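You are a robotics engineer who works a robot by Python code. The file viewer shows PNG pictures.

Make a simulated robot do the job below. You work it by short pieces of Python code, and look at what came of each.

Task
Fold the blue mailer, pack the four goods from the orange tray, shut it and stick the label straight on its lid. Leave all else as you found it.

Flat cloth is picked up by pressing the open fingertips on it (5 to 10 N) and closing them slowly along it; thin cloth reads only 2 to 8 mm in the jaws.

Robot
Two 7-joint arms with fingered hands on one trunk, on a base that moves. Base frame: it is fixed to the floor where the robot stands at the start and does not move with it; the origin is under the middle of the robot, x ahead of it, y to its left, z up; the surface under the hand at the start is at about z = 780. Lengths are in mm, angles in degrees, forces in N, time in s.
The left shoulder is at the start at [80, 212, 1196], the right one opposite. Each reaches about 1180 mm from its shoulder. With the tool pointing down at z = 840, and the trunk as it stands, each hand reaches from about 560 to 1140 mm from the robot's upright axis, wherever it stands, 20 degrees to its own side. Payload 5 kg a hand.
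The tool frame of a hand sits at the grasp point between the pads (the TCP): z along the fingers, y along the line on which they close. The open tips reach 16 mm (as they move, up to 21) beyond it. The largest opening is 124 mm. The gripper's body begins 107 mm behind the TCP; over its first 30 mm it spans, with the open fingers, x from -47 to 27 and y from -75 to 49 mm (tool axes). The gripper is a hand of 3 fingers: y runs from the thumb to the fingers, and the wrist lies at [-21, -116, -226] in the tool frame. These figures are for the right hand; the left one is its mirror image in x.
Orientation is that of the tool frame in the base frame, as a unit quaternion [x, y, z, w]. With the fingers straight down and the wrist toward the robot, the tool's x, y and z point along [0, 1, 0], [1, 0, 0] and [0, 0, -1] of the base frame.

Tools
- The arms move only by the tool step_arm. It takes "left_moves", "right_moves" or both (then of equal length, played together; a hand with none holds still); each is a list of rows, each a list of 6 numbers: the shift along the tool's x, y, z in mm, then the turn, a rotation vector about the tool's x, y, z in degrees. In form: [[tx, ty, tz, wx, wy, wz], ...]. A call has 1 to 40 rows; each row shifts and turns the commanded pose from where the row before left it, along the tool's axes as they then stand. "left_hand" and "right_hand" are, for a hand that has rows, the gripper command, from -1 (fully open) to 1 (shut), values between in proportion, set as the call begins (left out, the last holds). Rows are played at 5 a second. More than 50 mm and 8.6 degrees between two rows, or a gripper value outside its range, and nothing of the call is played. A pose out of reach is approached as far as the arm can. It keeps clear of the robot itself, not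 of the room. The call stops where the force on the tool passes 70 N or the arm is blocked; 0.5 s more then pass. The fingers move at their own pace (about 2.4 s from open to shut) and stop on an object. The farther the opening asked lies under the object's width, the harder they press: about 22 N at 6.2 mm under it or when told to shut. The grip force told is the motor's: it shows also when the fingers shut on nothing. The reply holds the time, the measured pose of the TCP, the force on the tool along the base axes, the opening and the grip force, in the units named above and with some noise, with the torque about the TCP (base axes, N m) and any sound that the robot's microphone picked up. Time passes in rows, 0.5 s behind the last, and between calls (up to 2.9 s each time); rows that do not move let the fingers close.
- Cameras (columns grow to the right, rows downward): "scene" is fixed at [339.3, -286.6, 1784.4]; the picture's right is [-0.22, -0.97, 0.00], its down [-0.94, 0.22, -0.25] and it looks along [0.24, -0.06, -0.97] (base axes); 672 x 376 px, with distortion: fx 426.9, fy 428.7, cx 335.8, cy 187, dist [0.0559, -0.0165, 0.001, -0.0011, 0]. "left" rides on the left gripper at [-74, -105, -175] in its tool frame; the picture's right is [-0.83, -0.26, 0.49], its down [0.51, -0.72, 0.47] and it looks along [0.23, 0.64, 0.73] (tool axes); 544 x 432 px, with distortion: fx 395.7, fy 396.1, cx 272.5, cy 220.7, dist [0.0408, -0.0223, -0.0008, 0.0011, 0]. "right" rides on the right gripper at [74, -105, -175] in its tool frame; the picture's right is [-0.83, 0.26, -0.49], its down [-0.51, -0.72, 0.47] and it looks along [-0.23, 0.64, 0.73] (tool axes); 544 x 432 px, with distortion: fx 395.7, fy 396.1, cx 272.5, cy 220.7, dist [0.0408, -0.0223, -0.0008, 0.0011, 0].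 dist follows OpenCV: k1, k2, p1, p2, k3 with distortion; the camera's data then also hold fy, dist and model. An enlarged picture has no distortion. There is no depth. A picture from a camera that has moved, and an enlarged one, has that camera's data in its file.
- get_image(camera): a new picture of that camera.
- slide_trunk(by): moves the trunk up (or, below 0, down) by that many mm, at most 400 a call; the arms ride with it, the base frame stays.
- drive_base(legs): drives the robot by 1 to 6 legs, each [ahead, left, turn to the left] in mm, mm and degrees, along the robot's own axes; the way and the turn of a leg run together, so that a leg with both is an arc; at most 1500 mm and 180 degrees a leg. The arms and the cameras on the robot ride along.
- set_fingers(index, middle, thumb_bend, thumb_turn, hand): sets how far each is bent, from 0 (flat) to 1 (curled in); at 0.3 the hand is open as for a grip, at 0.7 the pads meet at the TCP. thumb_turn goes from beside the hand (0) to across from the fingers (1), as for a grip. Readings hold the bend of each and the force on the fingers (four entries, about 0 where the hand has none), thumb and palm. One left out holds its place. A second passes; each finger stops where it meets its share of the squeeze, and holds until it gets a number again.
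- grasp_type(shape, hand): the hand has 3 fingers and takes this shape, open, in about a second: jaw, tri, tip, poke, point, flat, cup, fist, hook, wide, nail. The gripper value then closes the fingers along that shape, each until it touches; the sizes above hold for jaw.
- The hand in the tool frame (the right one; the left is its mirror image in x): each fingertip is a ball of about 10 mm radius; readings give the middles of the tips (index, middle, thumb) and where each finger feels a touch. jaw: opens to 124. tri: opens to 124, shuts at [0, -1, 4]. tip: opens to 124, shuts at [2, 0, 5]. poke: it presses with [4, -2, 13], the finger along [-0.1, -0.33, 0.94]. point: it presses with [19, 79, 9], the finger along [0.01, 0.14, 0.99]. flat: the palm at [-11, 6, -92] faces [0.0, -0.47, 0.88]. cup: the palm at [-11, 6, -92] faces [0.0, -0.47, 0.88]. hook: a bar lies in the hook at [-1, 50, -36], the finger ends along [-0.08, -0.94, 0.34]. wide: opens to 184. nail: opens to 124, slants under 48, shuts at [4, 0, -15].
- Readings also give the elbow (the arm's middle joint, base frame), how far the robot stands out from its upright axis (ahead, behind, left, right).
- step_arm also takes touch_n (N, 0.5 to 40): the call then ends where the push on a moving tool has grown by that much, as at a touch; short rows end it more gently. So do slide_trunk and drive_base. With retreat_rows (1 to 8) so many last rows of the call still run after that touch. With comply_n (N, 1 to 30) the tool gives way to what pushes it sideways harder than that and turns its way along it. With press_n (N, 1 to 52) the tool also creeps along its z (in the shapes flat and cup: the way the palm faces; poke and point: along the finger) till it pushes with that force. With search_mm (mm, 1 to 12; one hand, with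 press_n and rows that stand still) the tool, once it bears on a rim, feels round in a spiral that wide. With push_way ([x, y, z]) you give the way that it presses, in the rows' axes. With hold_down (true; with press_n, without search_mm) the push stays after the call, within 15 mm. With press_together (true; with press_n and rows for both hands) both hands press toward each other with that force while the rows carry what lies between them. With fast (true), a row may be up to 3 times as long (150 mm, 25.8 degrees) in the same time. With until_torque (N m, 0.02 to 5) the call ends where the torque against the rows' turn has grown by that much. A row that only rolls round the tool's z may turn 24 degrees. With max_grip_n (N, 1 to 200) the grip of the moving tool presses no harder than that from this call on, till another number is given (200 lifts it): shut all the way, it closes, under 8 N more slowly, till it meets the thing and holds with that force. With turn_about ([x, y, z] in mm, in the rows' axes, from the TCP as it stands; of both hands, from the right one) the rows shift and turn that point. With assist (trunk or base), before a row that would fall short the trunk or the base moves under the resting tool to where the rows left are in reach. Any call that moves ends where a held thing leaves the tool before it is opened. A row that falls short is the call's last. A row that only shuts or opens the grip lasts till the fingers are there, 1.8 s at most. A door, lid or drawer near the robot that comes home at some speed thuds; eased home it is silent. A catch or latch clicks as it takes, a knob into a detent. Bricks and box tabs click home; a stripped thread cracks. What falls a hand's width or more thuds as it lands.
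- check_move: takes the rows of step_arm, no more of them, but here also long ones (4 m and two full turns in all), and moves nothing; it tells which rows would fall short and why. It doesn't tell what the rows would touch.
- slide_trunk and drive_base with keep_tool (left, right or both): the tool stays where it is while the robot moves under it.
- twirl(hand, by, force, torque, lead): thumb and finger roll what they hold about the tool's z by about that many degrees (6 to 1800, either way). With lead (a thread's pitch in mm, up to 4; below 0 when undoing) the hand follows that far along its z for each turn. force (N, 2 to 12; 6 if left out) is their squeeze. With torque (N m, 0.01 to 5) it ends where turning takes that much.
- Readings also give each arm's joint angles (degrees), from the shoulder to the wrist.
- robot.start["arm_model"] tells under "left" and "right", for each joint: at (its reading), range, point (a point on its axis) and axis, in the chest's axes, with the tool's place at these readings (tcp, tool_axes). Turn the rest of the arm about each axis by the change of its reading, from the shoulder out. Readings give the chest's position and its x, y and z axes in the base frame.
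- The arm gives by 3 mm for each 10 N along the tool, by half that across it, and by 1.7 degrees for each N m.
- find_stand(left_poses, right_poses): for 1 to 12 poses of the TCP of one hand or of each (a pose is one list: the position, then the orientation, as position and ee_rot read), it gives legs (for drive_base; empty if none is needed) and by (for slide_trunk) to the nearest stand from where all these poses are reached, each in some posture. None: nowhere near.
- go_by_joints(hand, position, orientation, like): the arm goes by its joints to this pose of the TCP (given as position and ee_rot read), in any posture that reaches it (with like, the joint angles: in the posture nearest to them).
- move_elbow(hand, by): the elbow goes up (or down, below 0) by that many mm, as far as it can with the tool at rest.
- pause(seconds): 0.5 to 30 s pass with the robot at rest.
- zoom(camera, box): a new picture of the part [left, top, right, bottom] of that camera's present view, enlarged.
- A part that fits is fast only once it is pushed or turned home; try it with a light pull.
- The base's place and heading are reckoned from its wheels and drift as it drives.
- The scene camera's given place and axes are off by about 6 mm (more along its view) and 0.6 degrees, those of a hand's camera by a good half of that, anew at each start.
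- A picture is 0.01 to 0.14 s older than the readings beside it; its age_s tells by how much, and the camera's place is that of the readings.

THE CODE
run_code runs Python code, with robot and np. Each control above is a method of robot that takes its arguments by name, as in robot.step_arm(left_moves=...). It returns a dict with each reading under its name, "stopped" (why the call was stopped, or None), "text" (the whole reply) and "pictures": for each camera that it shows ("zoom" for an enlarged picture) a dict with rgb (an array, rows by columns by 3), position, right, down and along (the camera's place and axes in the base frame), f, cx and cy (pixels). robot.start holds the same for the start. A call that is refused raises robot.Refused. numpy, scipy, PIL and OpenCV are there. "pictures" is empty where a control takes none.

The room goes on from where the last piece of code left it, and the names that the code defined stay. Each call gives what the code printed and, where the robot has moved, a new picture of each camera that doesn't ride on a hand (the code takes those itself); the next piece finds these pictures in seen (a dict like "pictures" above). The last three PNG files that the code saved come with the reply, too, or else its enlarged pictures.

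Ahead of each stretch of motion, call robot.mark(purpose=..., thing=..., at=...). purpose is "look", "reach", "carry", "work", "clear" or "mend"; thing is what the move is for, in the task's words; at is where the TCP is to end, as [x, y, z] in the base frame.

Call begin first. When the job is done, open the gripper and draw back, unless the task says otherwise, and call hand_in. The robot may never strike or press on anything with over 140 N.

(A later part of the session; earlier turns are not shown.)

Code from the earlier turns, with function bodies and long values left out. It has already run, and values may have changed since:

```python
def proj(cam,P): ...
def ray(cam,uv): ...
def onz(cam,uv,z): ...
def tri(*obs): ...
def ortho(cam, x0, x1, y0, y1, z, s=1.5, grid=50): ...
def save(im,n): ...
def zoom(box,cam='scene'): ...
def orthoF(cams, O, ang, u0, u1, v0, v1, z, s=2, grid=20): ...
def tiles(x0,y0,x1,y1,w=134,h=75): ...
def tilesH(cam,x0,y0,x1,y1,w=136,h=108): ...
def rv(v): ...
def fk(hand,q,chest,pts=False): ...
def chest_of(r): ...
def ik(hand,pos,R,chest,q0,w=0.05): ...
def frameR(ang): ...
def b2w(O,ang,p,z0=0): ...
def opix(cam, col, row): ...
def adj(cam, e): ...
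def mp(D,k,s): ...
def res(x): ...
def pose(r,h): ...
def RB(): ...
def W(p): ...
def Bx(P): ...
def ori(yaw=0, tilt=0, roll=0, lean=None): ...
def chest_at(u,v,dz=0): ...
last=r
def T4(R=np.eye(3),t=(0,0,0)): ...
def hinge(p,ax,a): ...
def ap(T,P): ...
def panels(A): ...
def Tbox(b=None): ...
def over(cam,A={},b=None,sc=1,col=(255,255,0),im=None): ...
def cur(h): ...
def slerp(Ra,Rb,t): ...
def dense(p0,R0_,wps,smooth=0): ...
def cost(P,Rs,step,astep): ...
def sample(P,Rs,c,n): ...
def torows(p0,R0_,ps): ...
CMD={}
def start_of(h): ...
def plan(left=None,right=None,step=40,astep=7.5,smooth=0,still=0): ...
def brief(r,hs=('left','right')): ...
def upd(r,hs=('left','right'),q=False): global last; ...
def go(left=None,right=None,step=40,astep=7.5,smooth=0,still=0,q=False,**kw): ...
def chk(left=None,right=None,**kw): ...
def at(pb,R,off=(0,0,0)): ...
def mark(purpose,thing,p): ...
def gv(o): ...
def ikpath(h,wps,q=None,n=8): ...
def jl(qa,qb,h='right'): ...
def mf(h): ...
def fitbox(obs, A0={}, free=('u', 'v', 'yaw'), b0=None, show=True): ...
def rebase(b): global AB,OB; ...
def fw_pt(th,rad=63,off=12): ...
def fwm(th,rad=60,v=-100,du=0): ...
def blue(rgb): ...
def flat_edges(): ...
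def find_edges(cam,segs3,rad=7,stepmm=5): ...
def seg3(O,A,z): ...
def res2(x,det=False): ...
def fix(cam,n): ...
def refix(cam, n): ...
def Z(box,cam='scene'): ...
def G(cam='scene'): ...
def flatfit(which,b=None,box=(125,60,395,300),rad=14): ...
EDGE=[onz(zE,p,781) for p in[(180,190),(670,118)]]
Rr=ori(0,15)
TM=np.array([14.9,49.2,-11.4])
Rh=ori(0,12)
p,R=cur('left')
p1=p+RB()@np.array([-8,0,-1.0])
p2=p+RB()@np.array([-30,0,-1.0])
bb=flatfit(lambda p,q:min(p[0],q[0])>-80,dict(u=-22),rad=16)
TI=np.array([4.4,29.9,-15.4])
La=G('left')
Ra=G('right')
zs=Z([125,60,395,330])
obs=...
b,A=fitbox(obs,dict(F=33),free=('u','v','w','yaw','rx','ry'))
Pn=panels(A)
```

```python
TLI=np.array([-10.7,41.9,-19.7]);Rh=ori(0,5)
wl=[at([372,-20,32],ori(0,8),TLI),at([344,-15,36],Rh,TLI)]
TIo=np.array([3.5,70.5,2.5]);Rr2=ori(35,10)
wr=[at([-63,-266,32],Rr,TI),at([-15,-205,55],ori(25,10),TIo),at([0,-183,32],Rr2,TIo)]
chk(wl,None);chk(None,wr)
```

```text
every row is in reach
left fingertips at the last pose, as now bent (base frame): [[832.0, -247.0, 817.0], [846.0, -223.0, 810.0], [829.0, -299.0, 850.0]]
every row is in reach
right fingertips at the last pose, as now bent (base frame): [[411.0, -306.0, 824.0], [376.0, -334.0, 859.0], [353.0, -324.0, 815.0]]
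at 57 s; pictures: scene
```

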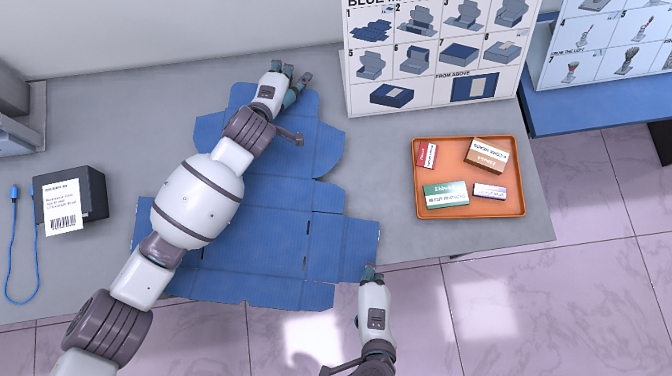

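```python
mark('reach','blue mailer, lid flap',wl[-1][0])
go(wl,step=12,smooth=5);print(mf('left'))
mark('reach','blue mailer, hold its right side wall down',wr[-1][0])
go(right=wr,step=16,smooth=10,right_hand=-1.0)
print(last['right_fingertips'])
La=G('left');Ra=G('right');save(np.hstack([over(La,dict(F=33)),over(Ra,dict(F=33))]),'a.png')
zs=Z([125,60,395,330]);save(over(zs,dict(F=33),sc=2),'b.png')
```

```text
t=58.2 stop=None
 L tcp [304.6  -3.2  13.8] F [3.1 1.6 0.8] open 40.0 grip 0.1 ff [2.7, 0.0, 0.0, 0.0, 0.8, 0.1] tips [[345.7, -14.7, 37.1], [350.3, 11.9, 28.9], [360.2, -64.0, 71.0]]
  left_touch: [[-14.0, 55.9, -38.2], None, [-60.2, 56.6, -42.2]]
  right_touch: [[9.3, 23.5, -4.3], None, None]
  left joints allow a turn about the tool's z of: [80.0, -70.0]
[3.06 1.57 0.8 ]
t=60.4 stop=None
 R tcp [ -55.1 -225.7   23.1] F [0.4 1.1 0.1] open 124.0 grip 0.0 ff [0.0, 0.0, 0.0, 0.1, 0.0, 0.0] tips [[2.2, -184.9, 32.4], [-59.6, -244.3, 77.6], [-112.8, -266.1, 8.9]]
  left_touch: [[-13.3, 51.1, -33.1], None, None]
  right joints allow a turn about the tool's z of: [130.0, -360.0]
[[0.8, 70.9, 3.3], [-12.6, -4.5, -56.1], [-0.2, -71.8, 1.6]]
at 60 s; pictures: scene, a.png, b.png
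```

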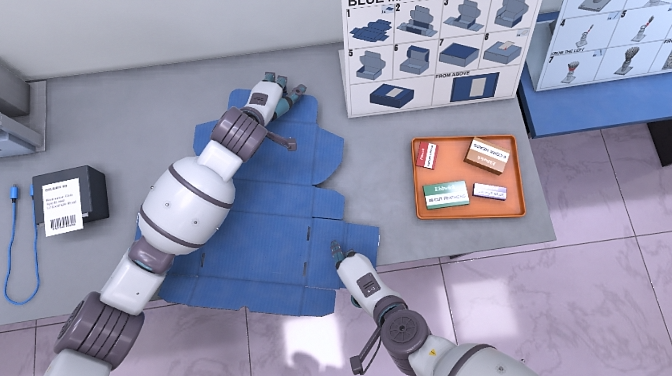

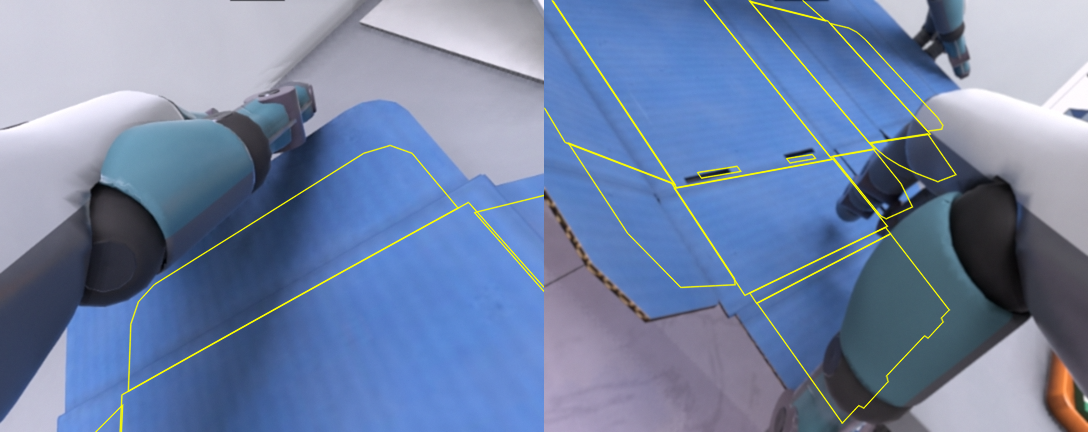

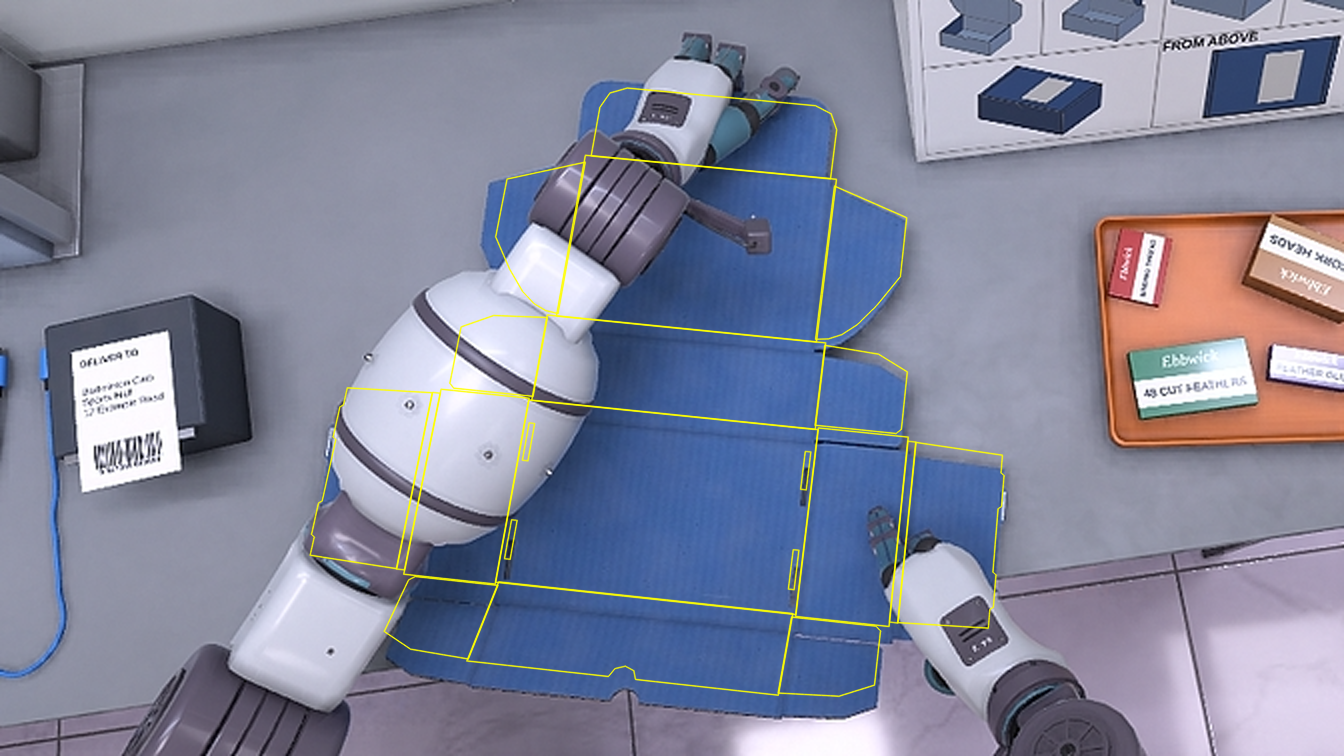

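```python
TIo=np.array([0.8,70.9,3.3])
mark('work','blue mailer, hold its right side wall down',at([-8,-183,2],Rr2,TIo)[0])
go(right=[at([-8,-183,20],Rr2,TIo),at([-8,-183,3],Rr2,TIo)],step=4,still=3);print(mf('left'),mf('right'))
bb=flatfit(lambda p,q:max(abs(p[0]),abs(q[0]))<76,dict(u=-14,v=1,yaw=-0.5),box=(125,150,395,310),rad=14);rebase(bb);print(brief(last))
La=G('left');Ra=G('right');A=dict(F=30,B=9,Lid=2);save(np.hstack([over(La,A),over(Ra,A)]),'a.png')
zs=Z([125,60,395,330]);save(over(zs,A,sc=2),'b.png')
```

```text
!! right off by [ 0.1 -0.2  4.6], 1.0 deg
t=63.2 stop=None
 R tcp [ -65.1 -224.2   -1.5] F [1.8 0.6 5.2] open 115.2 grip 0.1 ff [4.9, 0.1, 0.0, 0.0, 0.1, 0.1] tips [[-7.2, -184.4, 10.4], [-70.3, -243.3, 52.7], [-122.6, -264.4, -16.7]]
  left_mean force: [0.02, -0.43, -0.56]
  left_touch: [[-12.3, 49.0, -32.6], None, None]
  right_mean force: [-0.56, 0.22, 5.49]
  right_touch: [[-0.2, 69.8, 10.3], None, None]
  right joints allow a turn about the tool's z of: [130.0, -310.0]
[ 0.16 -0.4  -0.56] [-0.6   0.03  5.49]
fit [-16.2   -2.57   0.77] 35 0.09505645634115029
box at [ 494.79 -118.57] -17.965297574541914
t=63.2 stop=None
 L tcp [320.4  -5.2  11.9] F [ 0.1 -0.7  0.1] open 40.0 grip 0.1 ff [0.5, 0.1, 0.1, 0.0, 0.0, 0.0] tips [[360.7, -18.1, 35.5], [366.4, 9.0, 27.4], [374.0, -69.6, 67.5]]
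 R tcp [ -51.9 -221.    -1.5] F [1.8 0.6 5.2] open 115.2 grip 0.1 ff [4.9, 0.1, 0.0, 0.0, 0.1, 0.1] tips [[6.5, -181.9, 10.4], [-57.3, -240.0, 52.7], [-109.9, -260.4, -16.7]]
  left_mean force: [0.02, -0.43, -0.56]
  left_touch: [[-12.3, 49.0, -32.6], None, None]
  right_mean force: [-0.56, 0.22, 5.49]
  right_touch: [[-0.2, 69.8, 10.3], None, None]
  right joints allow a turn about the tool's z of: [130.0, -310.0]
at 67 s; pictures: scene, a.png, b.png
```

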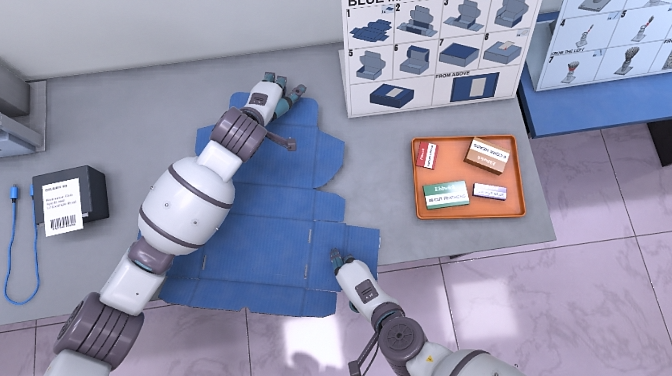

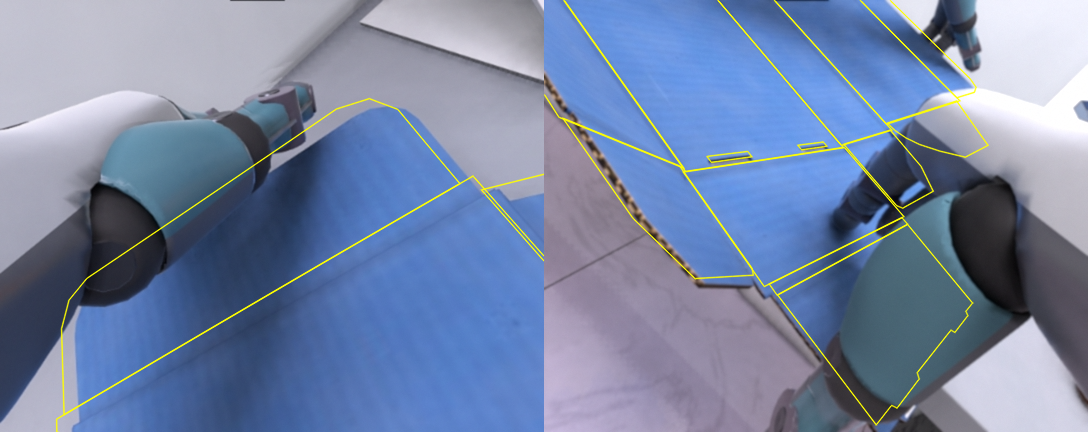

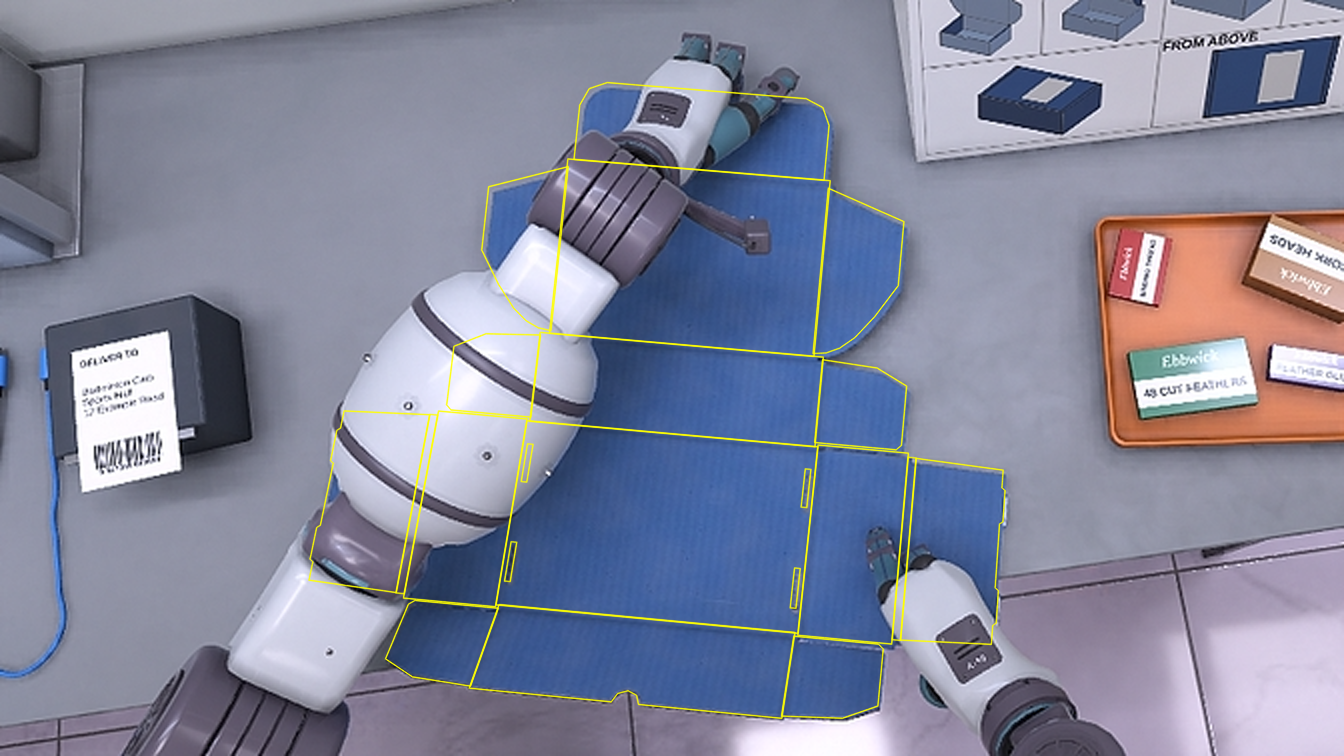

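```python
mark('work','blue mailer, hold its right side wall down',cur('right')[0])
r=robot.step_arm(right_moves=[[0]*6]*6,press_n=14,hold_down=True);CMD.pop('right',None);upd(r,('right',));print(mf('right'))
def sw(psi,rho,v,tilt):
    t=np.radians(psi);return at([76.5+rho*np.cos(t),v,1+rho*np.sin(t)],ori(0,tilt),TLI)
wl=[sw(12,282,-22,5),sw(20,279,-28,4),sw(30,277,-35,2),sw(40,275,-42,0),sw(50,274,-48,0)]
rows,_=plan(wl,None,step=18);c=robot.check_move(left_moves=rows['left']);print(c['text'])
if 'fall short' not in c['text'] and mf('right')[2]>10:
    mark('work','blue mailer, back wall',wl[-1][0])
    go(wl,step=16,still=4);print(mf('left'),mf('right'));print(brief(last,('right',)))
    La=G('left');Ra=G('right');A=dict(F=30,B=38,Lid=18,Flap=5);save(np.hstack([over(La,A),over(Ra,A)]),'a.png')
    zs=Z([125,60,395,330]);save(over(zs,A,sc=2),'b.png')
```

```text
t=69.5 stop=None
 R tcp [ -49.7 -219.6    1. ] F [ 1.8  0.4 14.2] open 110.7 grip 0.2 ff [14.2, 0.0, 0.0, 0.1, 0.0, 0.0] tips [[2.6, -183.0, 9.9], [-56.0, -239.0, 55.0], [-107.6, -258.7, -15.5]]
  left_mean force: [-0.04, -0.11, -0.56]
  left_touch: [[-12.5, 45.0, -30.1], None, None]
  right_mean force: [1.73, 0.5, 12.94]
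  right_still pressing with: 14
  right_touch: [[0.4, 63.1, 11.0], None, None]
  right joints allow a turn about the tool's z of: [130.0, -310.0]
[ 1.49  1.01 12.94]
every row is in reach
left fingertips at the last pose, as now bent (base frame): [[720.0, -244.0, 992.0], [733.0, -220.0, 985.0], [721.0, -297.0, 1023.0]]
t=75.2 stop=None
 L tcp [211.7 -37.7 192.5] F [ 1.1  0.1 -0.5] open 40.0 grip 0.1 ff [1.2, 0.1, 0.1, 0.0, 0.1, 0.0] tips [[253.7, -50.4, 212.1], [258.5, -22.8, 203.9], [270.6, -101.1, 243.6]]
  left_mean force: [0.68, 0.16, -1.1]
  left_touch: [[-12.6, 34.9, -23.5], None, None]
  right_mean force: [0.42, -0.69, 14.65]
  right_still pressing with: 14
  right_touch: [[1.2, 61.4, 11.8], None, None]
  left joints allow a turn about the tool's z of: [130.0, -40.0]
[ 0.6   0.36 -1.1 ] [ 0.61 -0.53 14.65]
t=75.2 stop=None
 R tcp [ -49.7 -219.6    1.4] F [-0.4 -0.1 13.7] open 111.8 grip 0.0 ff [14.8, 0.0, 0.0, 0.1, 0.1, 0.0] tips [[2.7, -183.1, 10.2], [-56.1, -239.0, 55.3], [-107.7, -258.5, -15.2]]
  left_mean force: [0.68, 0.16, -1.1]
  left_touch: [[-12.6, 34.9, -23.5], None, None]
  right_mean force: [0.42, -0.69, 14.65]
  right_still pressing with: 14
  right_touch: [[1.2, 61.4, 11.8], None, None]
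  left joints allow a turn about the tool's z of: [130.0, -40.0]
at 78 s; pictures: scene, a.png, b.png
```

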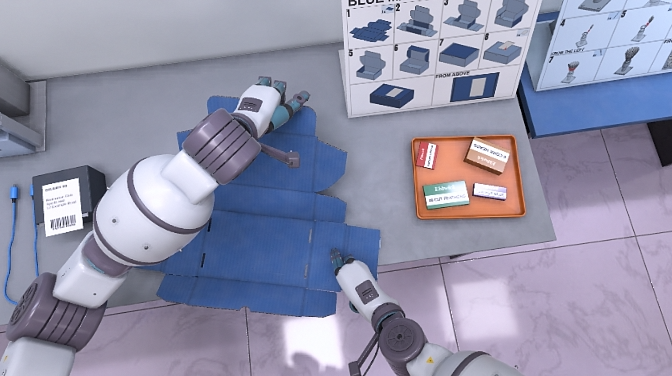

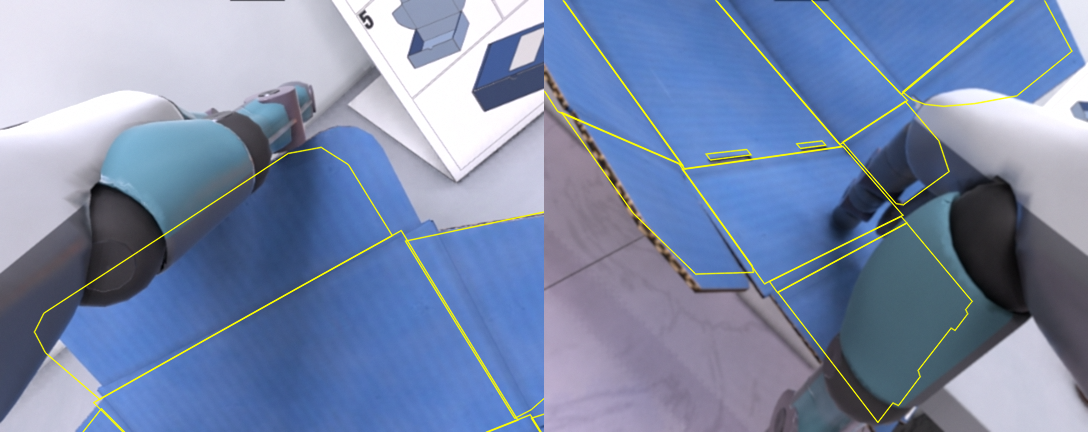

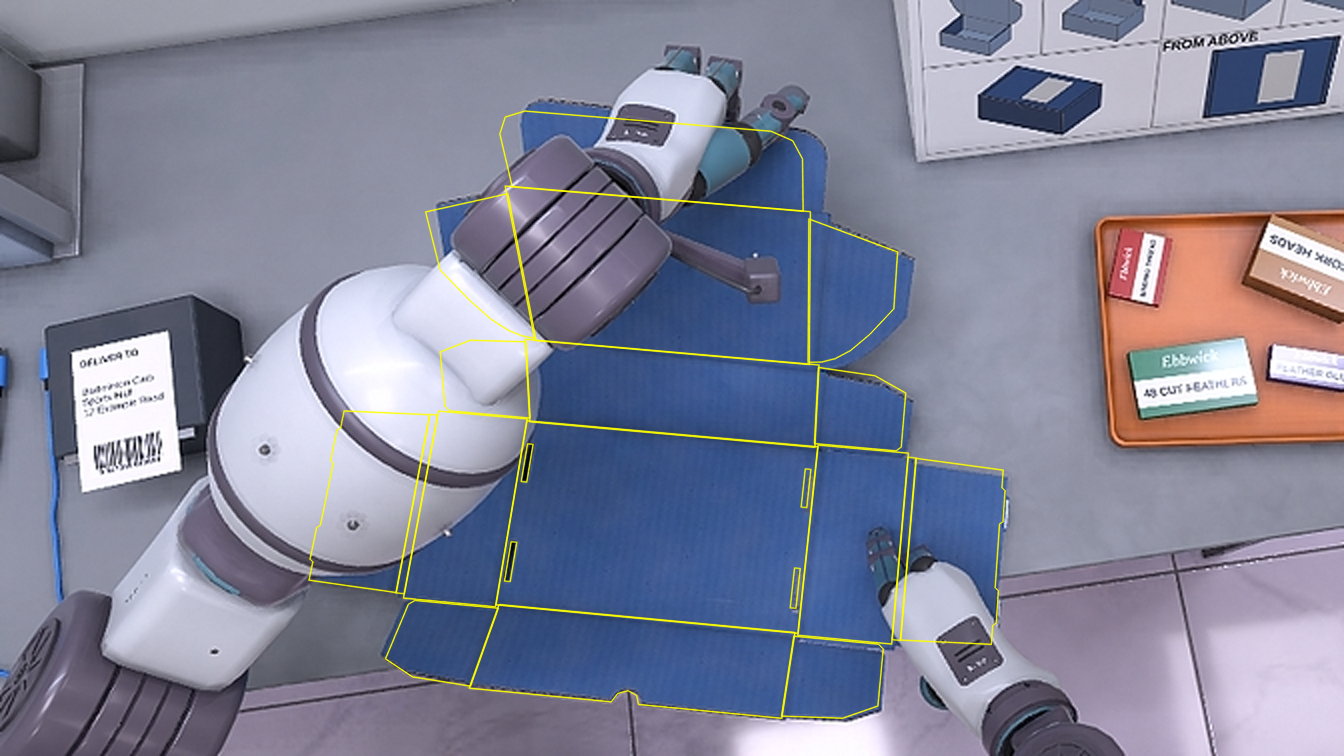

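```python
obs=[(La,(434,220),'Lid',(302.6,-113)),(La,(98,390),'Lid',(302.6,113)),(La,(341,126),'Flap',(371.5,-86)),(zs,(830/2,212/2),'Lid',(302.6,-113)),(zs,(915/2,258/2),'WR',(272.9,-178.6)),(zs,(437/2,205/2),'WL',(272.9,178.6)),(zs,(913/2,401/2),'eBR',(134,-193.1)),(zs,(1003/2,470/2),'base',(70.9,-279.3)),(zs,(510/2,561/2),'base',(-41,117.4))]
obs=[o for o in obs if o[3]!=(70.9,-279.3)]+[(zs,(805/2,489/2),'base',(41,-117.4))]
b,A=fitbox(obs,A,free=('u','v','w','yaw','rx','B','Lid','Flap'))
save(np.hstack([over(La,A,b),over(Ra,A,b)]),'a.png')
Tf=Tbox(b)@panels(A)['Flap'][0];p,R=cur('left');print(ap(np.linalg.inv(Tf),p+R@TLI))
```

```text
{'u': -0.4, 'v': -2.7, 'w': 1.4, 'yaw': 0.6, 'rx': 5.9, 'B': 46.3, 'Lid': 5.9, 'Flap': 10.4} res mm [ 0.1 -1.  -1.  -1.9 -3.   3.4  3.6  2.3  1.6  0.2 -0.9  0.3 -2.3 -0.1 -0.8  0.4  2.9 -0.6]
[353.17 -26.1   -9.46]
at 78 s; pictures: a.png
```

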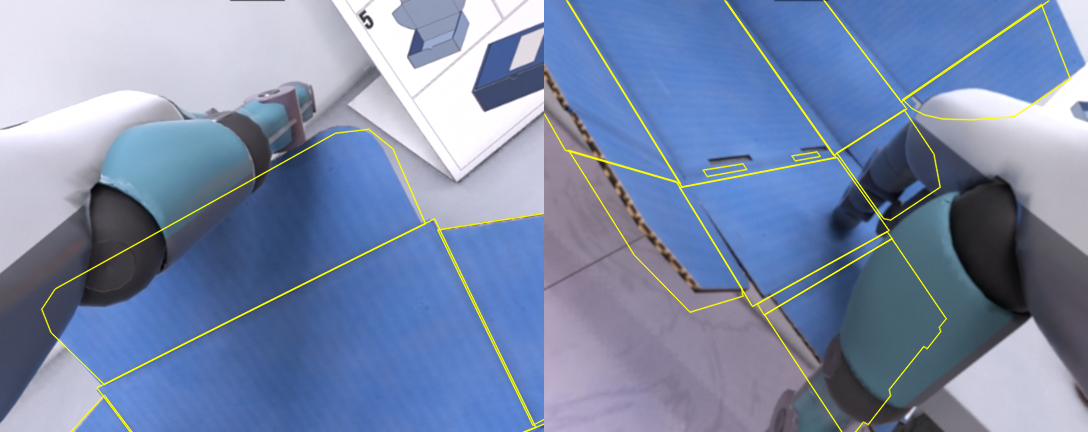

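```python
wl=[sw(60,274,-53,0),sw(70,273,-58,0),sw(80,272,-62,-1),sw(90,271,-64,-3),sw(100,270,-64,-5),sw(110,269,-64,-8),sw(120,268,-64,-11)]
w2=[sw(130,266,-64,-15),sw(140,264,-64,-19),sw(150,262,-64,-23),sw(160,258,-64,-26)]
rows,_=plan(wl+w2,None,step=20);c=robot.check_move(left_moves=rows['left']);print(c['text'])
mark('work','blue mailer, back wall',wl[-1][0])
go(wl,step=20,still=4);print(mf('left'),mf('right'));print(brief(last,('right',)),last['left_joint angles'])
La=G('left');Ra=G('right');A=dict(F=30,B=110,Lid=16,Flap=5);save(np.hstack([over(La,A),over(Ra,A)]),'a.png')
zs=Z([125,130,395,376]);save(over(zs,A,sc=2),'b.png')
```

```text
every row is in reach
left fingertips at the last pose, as now bent (base frame): [[318.0, -130.0, 870.0], [326.0, -105.0, 862.0], [329.0, -187.0, 892.0]]
t=85.8 stop=None
 L tcp [-101.7  -53.8  222.8] F [ 0.6 -0.  -0.5] open 39.6 grip 0.0 ff [0.0, 0.7, 0.0, 0.1, 0.0, 0.0] tips [[-56.2, -65.6, 234.6], [-54.1, -38.8, 227.4], [-33.9, -116.7, 262.2]]
  left_mean force: [0.39, -0.1, 0.57]
  left_touch: [None, [21.6, 39.9, -3.1], None]
  right_mean force: [0.32, -0.28, 14.22]
  right_still pressing with: 14
  right_touch: [[1.6, 61.9, 11.9], None, None]
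  left joints allow a turn about the tool's z of: [250.0, -120.0]
[0.4  0.03 0.57] [ 0.39 -0.17 14.22]
t=85.8 stop=None
 R tcp [ -50.5 -218.5    1.2] F [ 0.3 -0.6 14.8] open 112.2 grip 0.0 ff [14.6, 0.0, 0.0, 0.1, 0.0, 0.1] tips [[1.8, -181.9, 10.1], [-56.8, -237.9, 55.2], [-108.4, -257.6, -15.3]]
  left_mean force: [0.39, -0.1, 0.57]
  left_touch: [None, [21.6, 39.9, -3.1], None]
  right_mean force: [0.32, -0.28, 14.22]
  right_still pressing with: 14
  right_touch: [[1.6, 61.9, 11.9], None, None]
  left joints allow a turn about the tool's z of: [250.0, -120.0] [105.1, 25.4, -67.2, 123.9, 59.0, -112.4, 88.0]
at 89 s; pictures: scene, a.png, b.png
```

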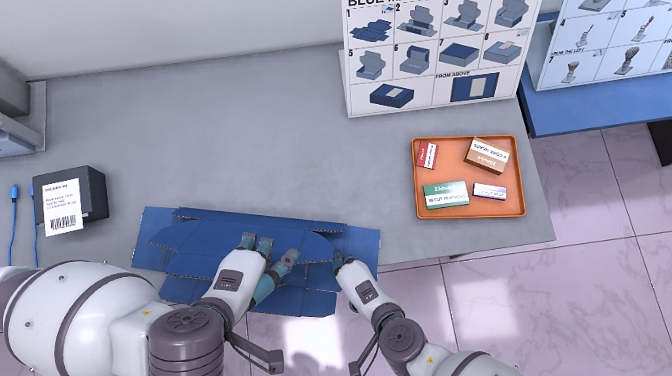

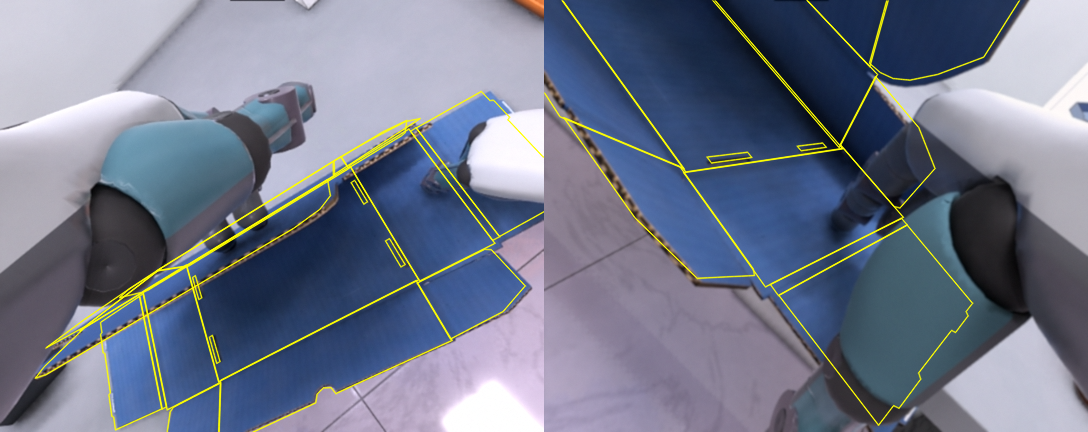

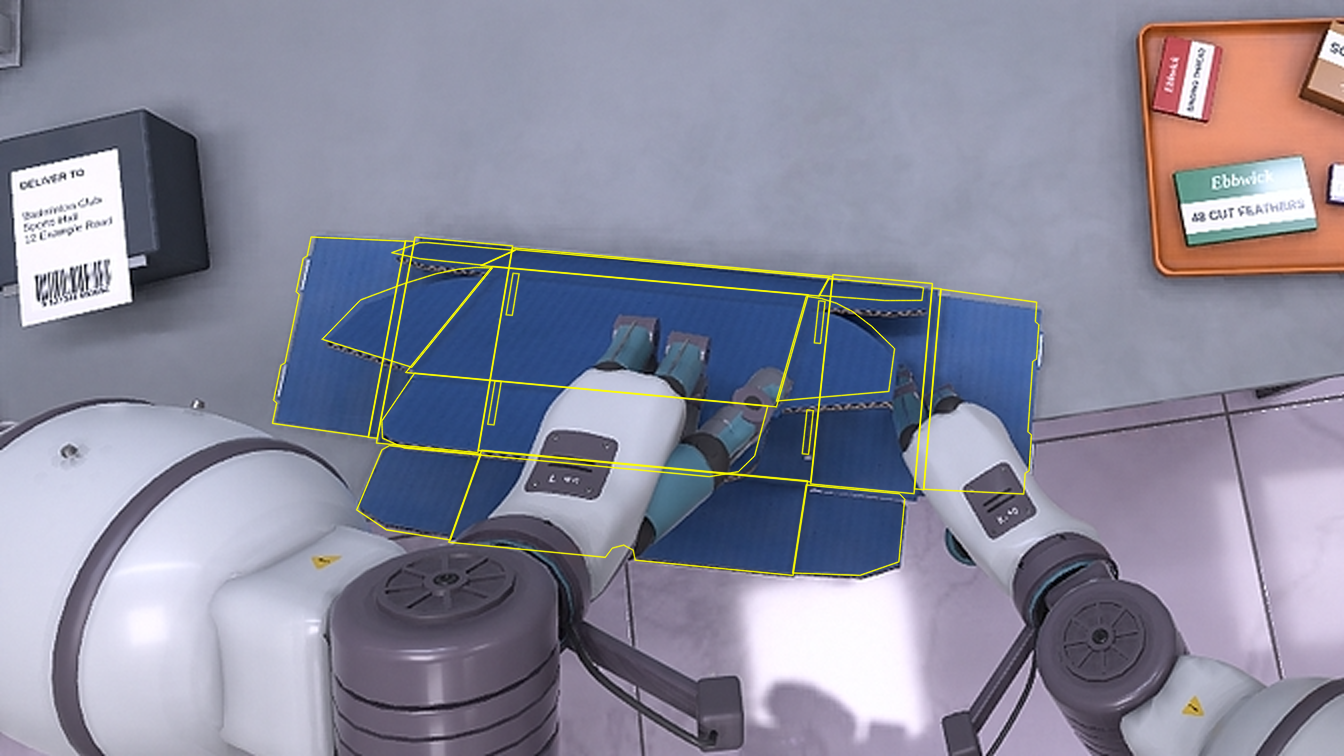

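```python
w2=[sw(130,266,-64,-15),sw(140,264,-64,-19),sw(150,262,-64,-23),sw(158,260,-64,-25),sw(164,258,-64,-26)]
rows,_=plan(w2,None,step=20);c=robot.check_move(left_moves=rows['left']);print(c['text'])
if 'fall short' not in c['text']:
    mark('work','blue mailer, back wall',w2[-1][0])
    go(w2,step=20,still=5);print(mf('left'),mf('right'),last['left_joint angles'])
    for i in range(2):
        upd(robot.pause(seconds=4),q=True);print(last['clock'],mf('left'),last['left_finger forces'],Bx(last['left_position']))
    La=G('left');Ra=G('right');A=dict(F=30,B=155,Lid=14,Flap=5);save(np.hstack([over(La,A),over(Ra,A)]),'a.png')
    zs=Z([125,130,395,376]);save(over(zs,A,sc=2),'b.png')
```

```text
every row is in reach
left fingertips at the last pose, as now bent (base frame): [[312.0, -128.0, 854.0], [320.0, -103.0, 845.0], [324.0, -185.0, 874.0]]
  !! left off by [ 0.8 -0.9  2. ], 0.2 deg
t=95.0 stop=None
 L tcp [-217.   -54.2   74.8] F [-0.2  0.2  1.4] open 39.7 grip 0.1 ff [0.0, 1.5, 0.0, 0.0, 0.0, 0.0] tips [[-170.2, -66.2, 74.2], [-170.0, -40.7, 65.6], [-141.6, -117.5, 94.8]]
  left_mean force: [0.22, 0.25, 1.44]
  left_touch: [None, [14.2, 70.8, -10.5], None]
  right_mean force: [0.76, -0.12, 14.72]
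  right_still pressing with: 14
  right_touch: [[1.7, 62.3, 11.3], None, None]
  left joints allow a turn about the tool's z of: [260.0, -120.0]
[0.13 0.31 1.44] [ 0.76  0.12 14.72] [104.6, 28.7, -87.0, 129.1, 65.6, -97.5, 101.3]
99.5 [-0.21 -0.01  1.16] [0.0, 1.0, 0.0, 0.0, 0.1, 0.0] [-217.14  -54.25   74.65]
104.0 [-0.45  0.13  1.03] [0.0, 1.3, 0.0, 0.1, 0.0, 0.0] [-217.08  -53.81   74.55]
at 107 s; pictures: scene, a.png, b.png
```

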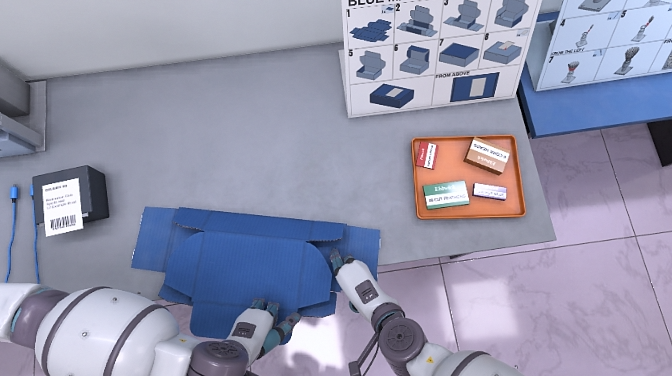

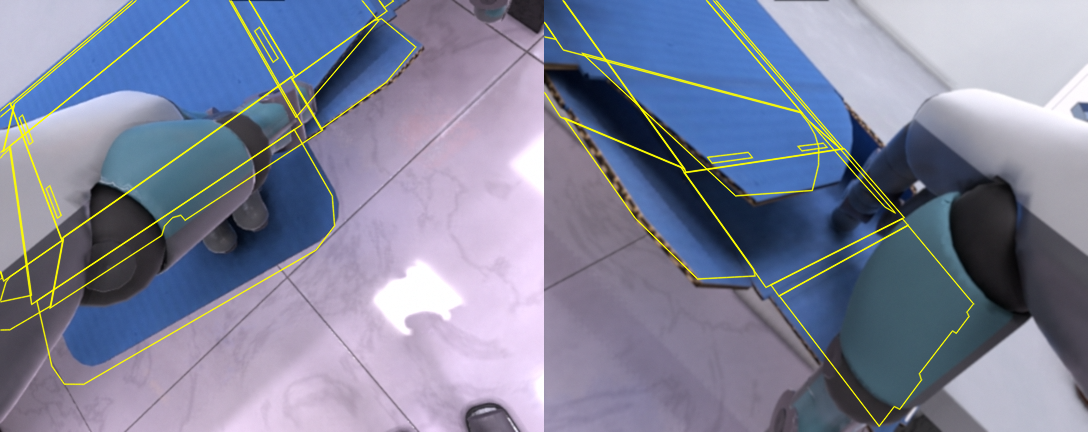

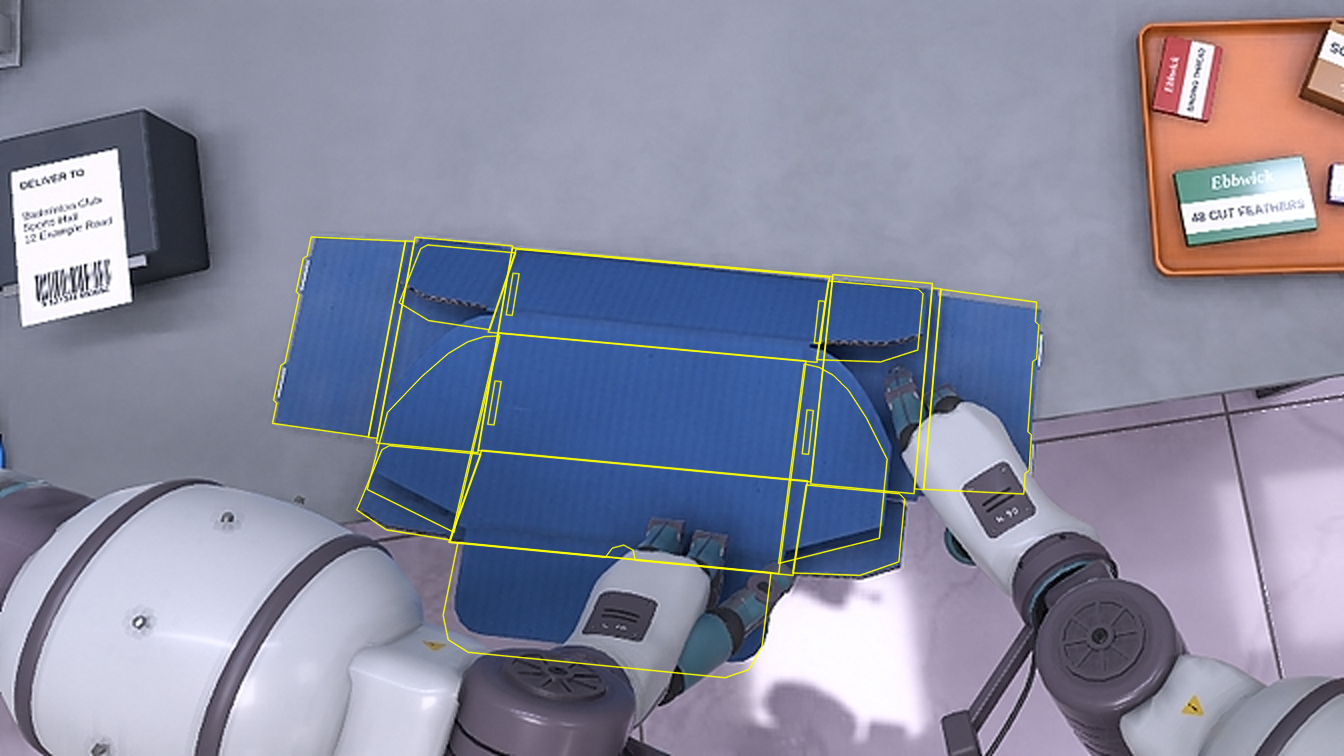

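```python
obs=[(zs,(922/2,334/2),'eBR',(134,-193.1)),(zs,(408/2,288/2),'eBL',(134,193.1)),(zs,(879/2,531/2),'WR',(272.9,-178.6,0)),(zs,(370/2,478/2),'WL',(272.9,178.6,0)),(Ra,(753-544,204),'WR',(272.9,-178.6)),(Ra,(838-544,186),'WR',(218.1,-178.6))]
b,A=fitbox(obs,dict(F=30,B=140,Lid=35),free=('B','Lid'))
wl=[sw(150,262,-64,-23),sw(135,264,-64,-18),sw(120,266,-62,-12),sw(105,268,-58,-8),sw(90,272,-55,-4),sw(78,275,-52,-2)]
mark('clear','blue mailer, back wall',wl[-1][0])
go(wl,step=28,still=4);print(mf('left'),mf('right'))
La=G('left');Ra=G('right');A=dict(F=30,B=70,Lid=20,Flap=3);save(np.hstack([over(La,A),over(Ra,A)]),'a.png')
zs=Z([125,100,395,340]);save(over(zs,A,sc=2),'b.png')
```

```text
{'B': 140.9, 'Lid': 37.5} res mm [ -3.1   2.2 -11.1   1.1   0.4  -3.9  -0.4  -0.8  -2.5  -2.   -4.8  -2.7]
t=112.3 stop=None
 L tcp [ 91.1 -41.8 252.4] F [ 1.  -1.1  0.5] open 40.0 grip 0.1 ff [0.0, 0.0, 0.0, 0.1, 0.0, 0.0] tips [[134.3, -53.9, 270.5], [137.5, -27.8, 262.6], [152.2, -105.5, 300.5]]
  left_mean force: [0.16, -0.38, 0.21]
  right_mean force: [-0.93, -0.09, 14.29]
  right_still pressing with: 14
  right_touch: [[0.9, 62.6, 10.4], None, None]
  left joints allow a turn about the tool's z of: [220.0, -130.0]
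[ 0.27 -0.31  0.21] [-0.86 -0.37 14.29]
at 116 s; pictures: scene, a.png, b.png
```

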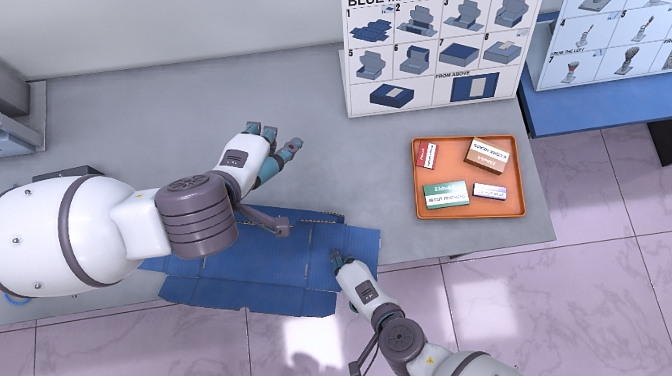

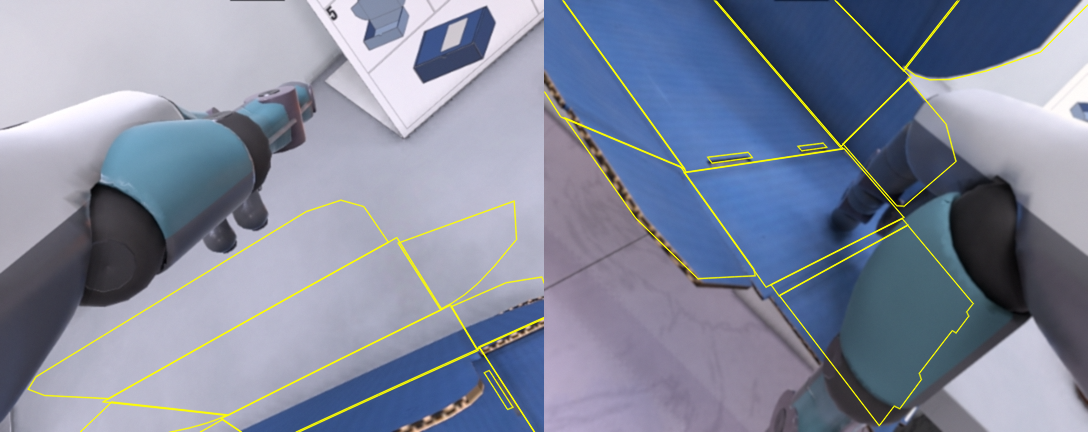

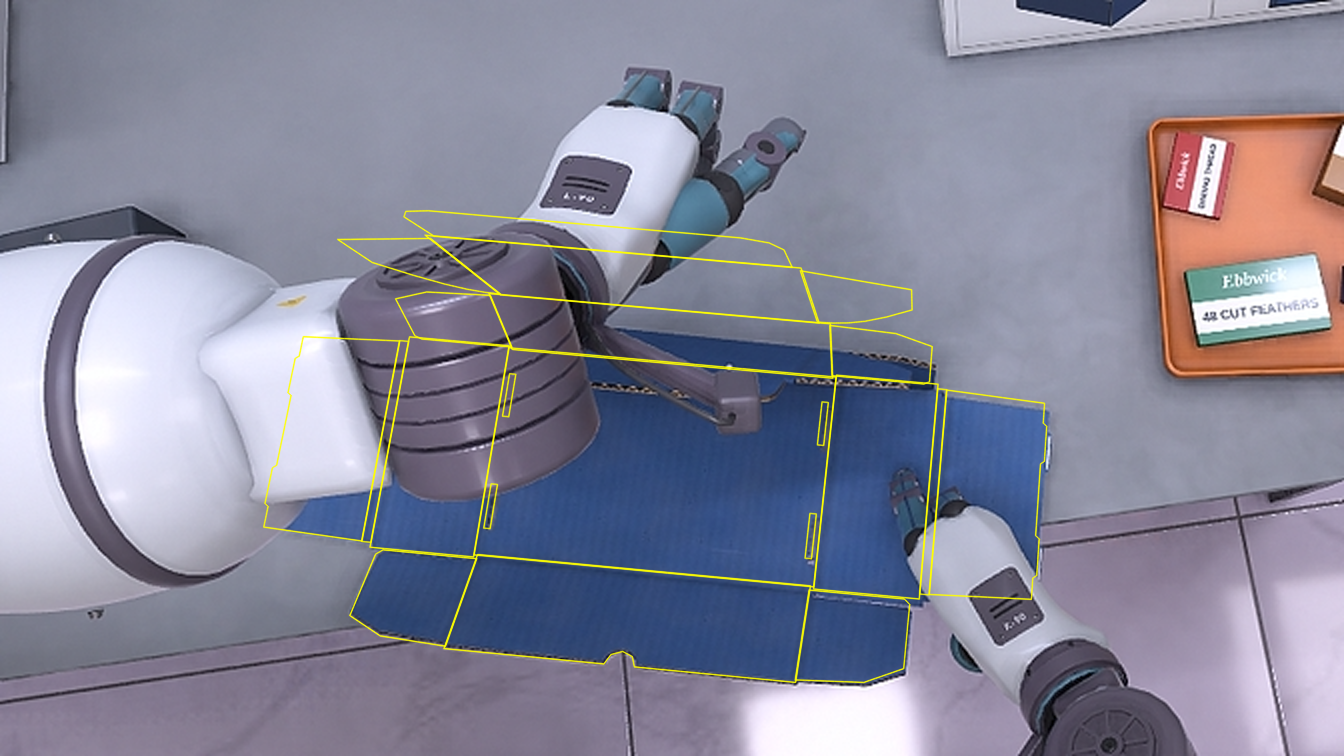

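```python
z1=Z([290,190,390,246]);z2=Z([330,0,544,170],'right');z3=Z([330,260,544,432],'left')
A=dict(F=29,B=86,Lid=24,Flap=3)
save(over(z1,A,sc=1.5),'a.png');save(np.hstack([over(z2,A,sc=1.3)[:560],over(z3,A,sc=1.3)[:560]]),'b.png')
```

```text
at 119 s; pictures: a.png, b.png
```

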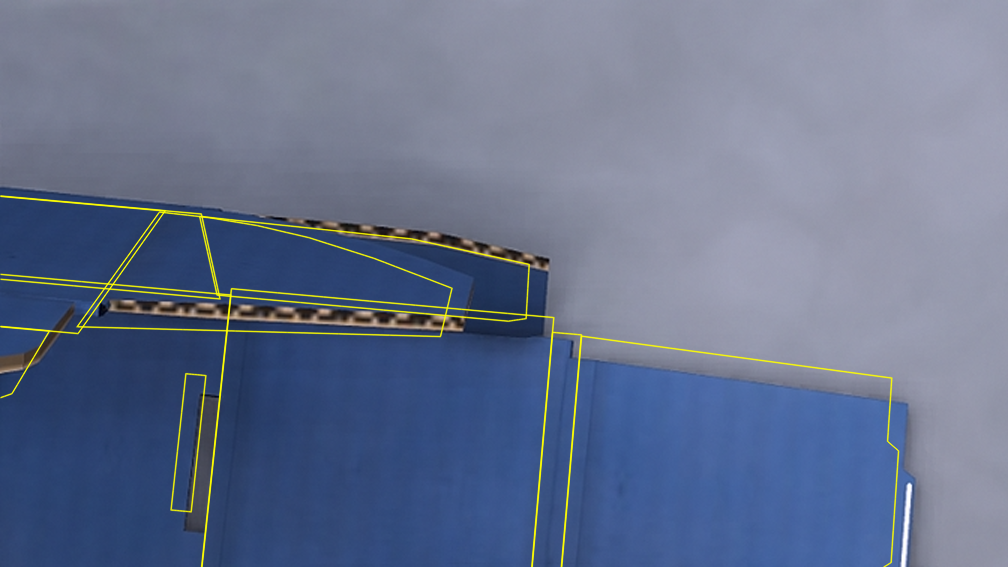

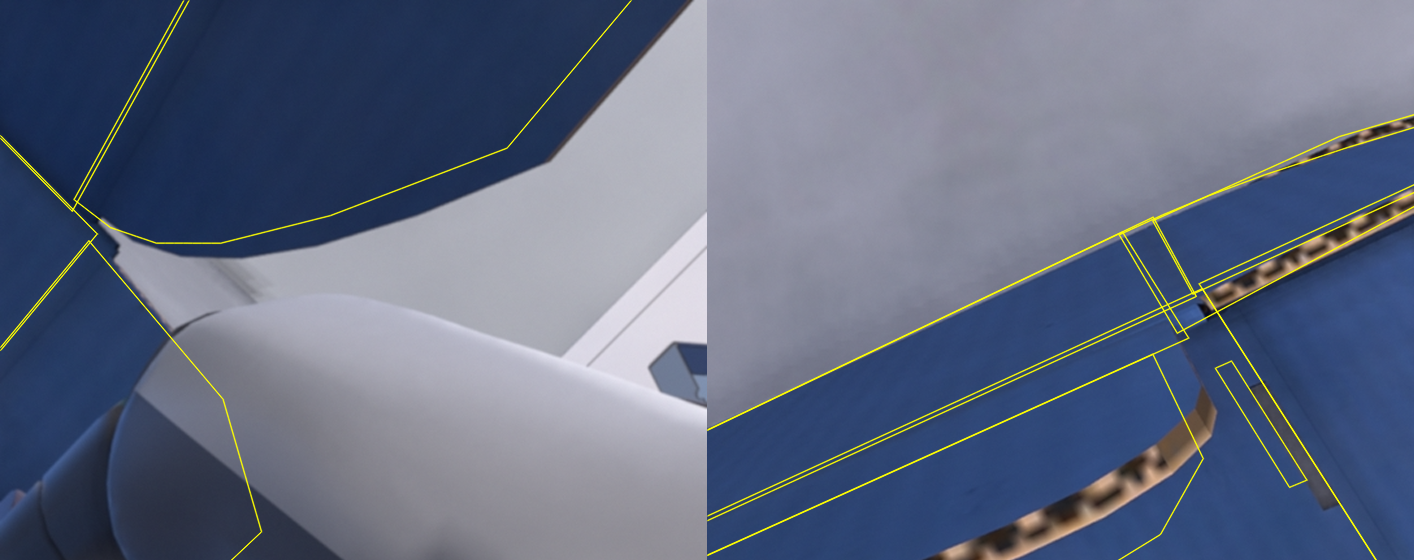

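```python
def P15(x,y,s=1.5): return ((x+.5)/s-.5,(y+.5)/s-.5)
obs=[(z1,P15(201,395),'base',(57,-115)),(z1,P15(907,404),'base',(70.9,-279.3)),(z1,P15(573,340),'base',(78,-199.5)),(z1,P15(549,263),'eBR',(134,-193.1,1)),(z1,P15(463,325),'WR',(272.9,-178.6,1)),
(zs,P15(815,513,2),'base',(-25,-119.7)),(zs,P15(485,527,2),'base',(-57,119.7)),(zs,P15(264,527,2),'base',(-70.9,279.3)),(z2,P15(549,160,1.3),'WR',(218.1,-178.6)),(zs,P15(884,684,2),'eFR',(-147,-167)),(z3,P15(1254-707,386,1.3),'base',(57,-115))]
obs=[o for o in obs if o[3] not in[(-25,-119.7),(-57,119.7),(-70.9,279.3),(-147,-167)]]
bb=flatfit(lambda p,q:max(abs(p[0]),abs(q[0]))<76,dict(u=-3,v=-3,yaw=-0.5),box=(125,190,395,310),rad=12)
b,A=fitbox(obs,A,free=('u','v','yaw','B','Lid'),b0=bb)
save(over(zs,A,b,sc=2),'a.png')
```

```text
fit [-2.72 -3.17 -0.65] 42 0.14208772504859468
{'u': -7.7, 'v': -5.9, 'yaw': 0.6, 'B': 82.4, 'Lid': 25.8} res mm [ 0.9  1.9  1.1 -0.9 -0.1  0.7  0.4  1.9  1.3 -1.1 -3.5  1.5 -2.  -1. ]
at 121 s; pictures: a.png
```

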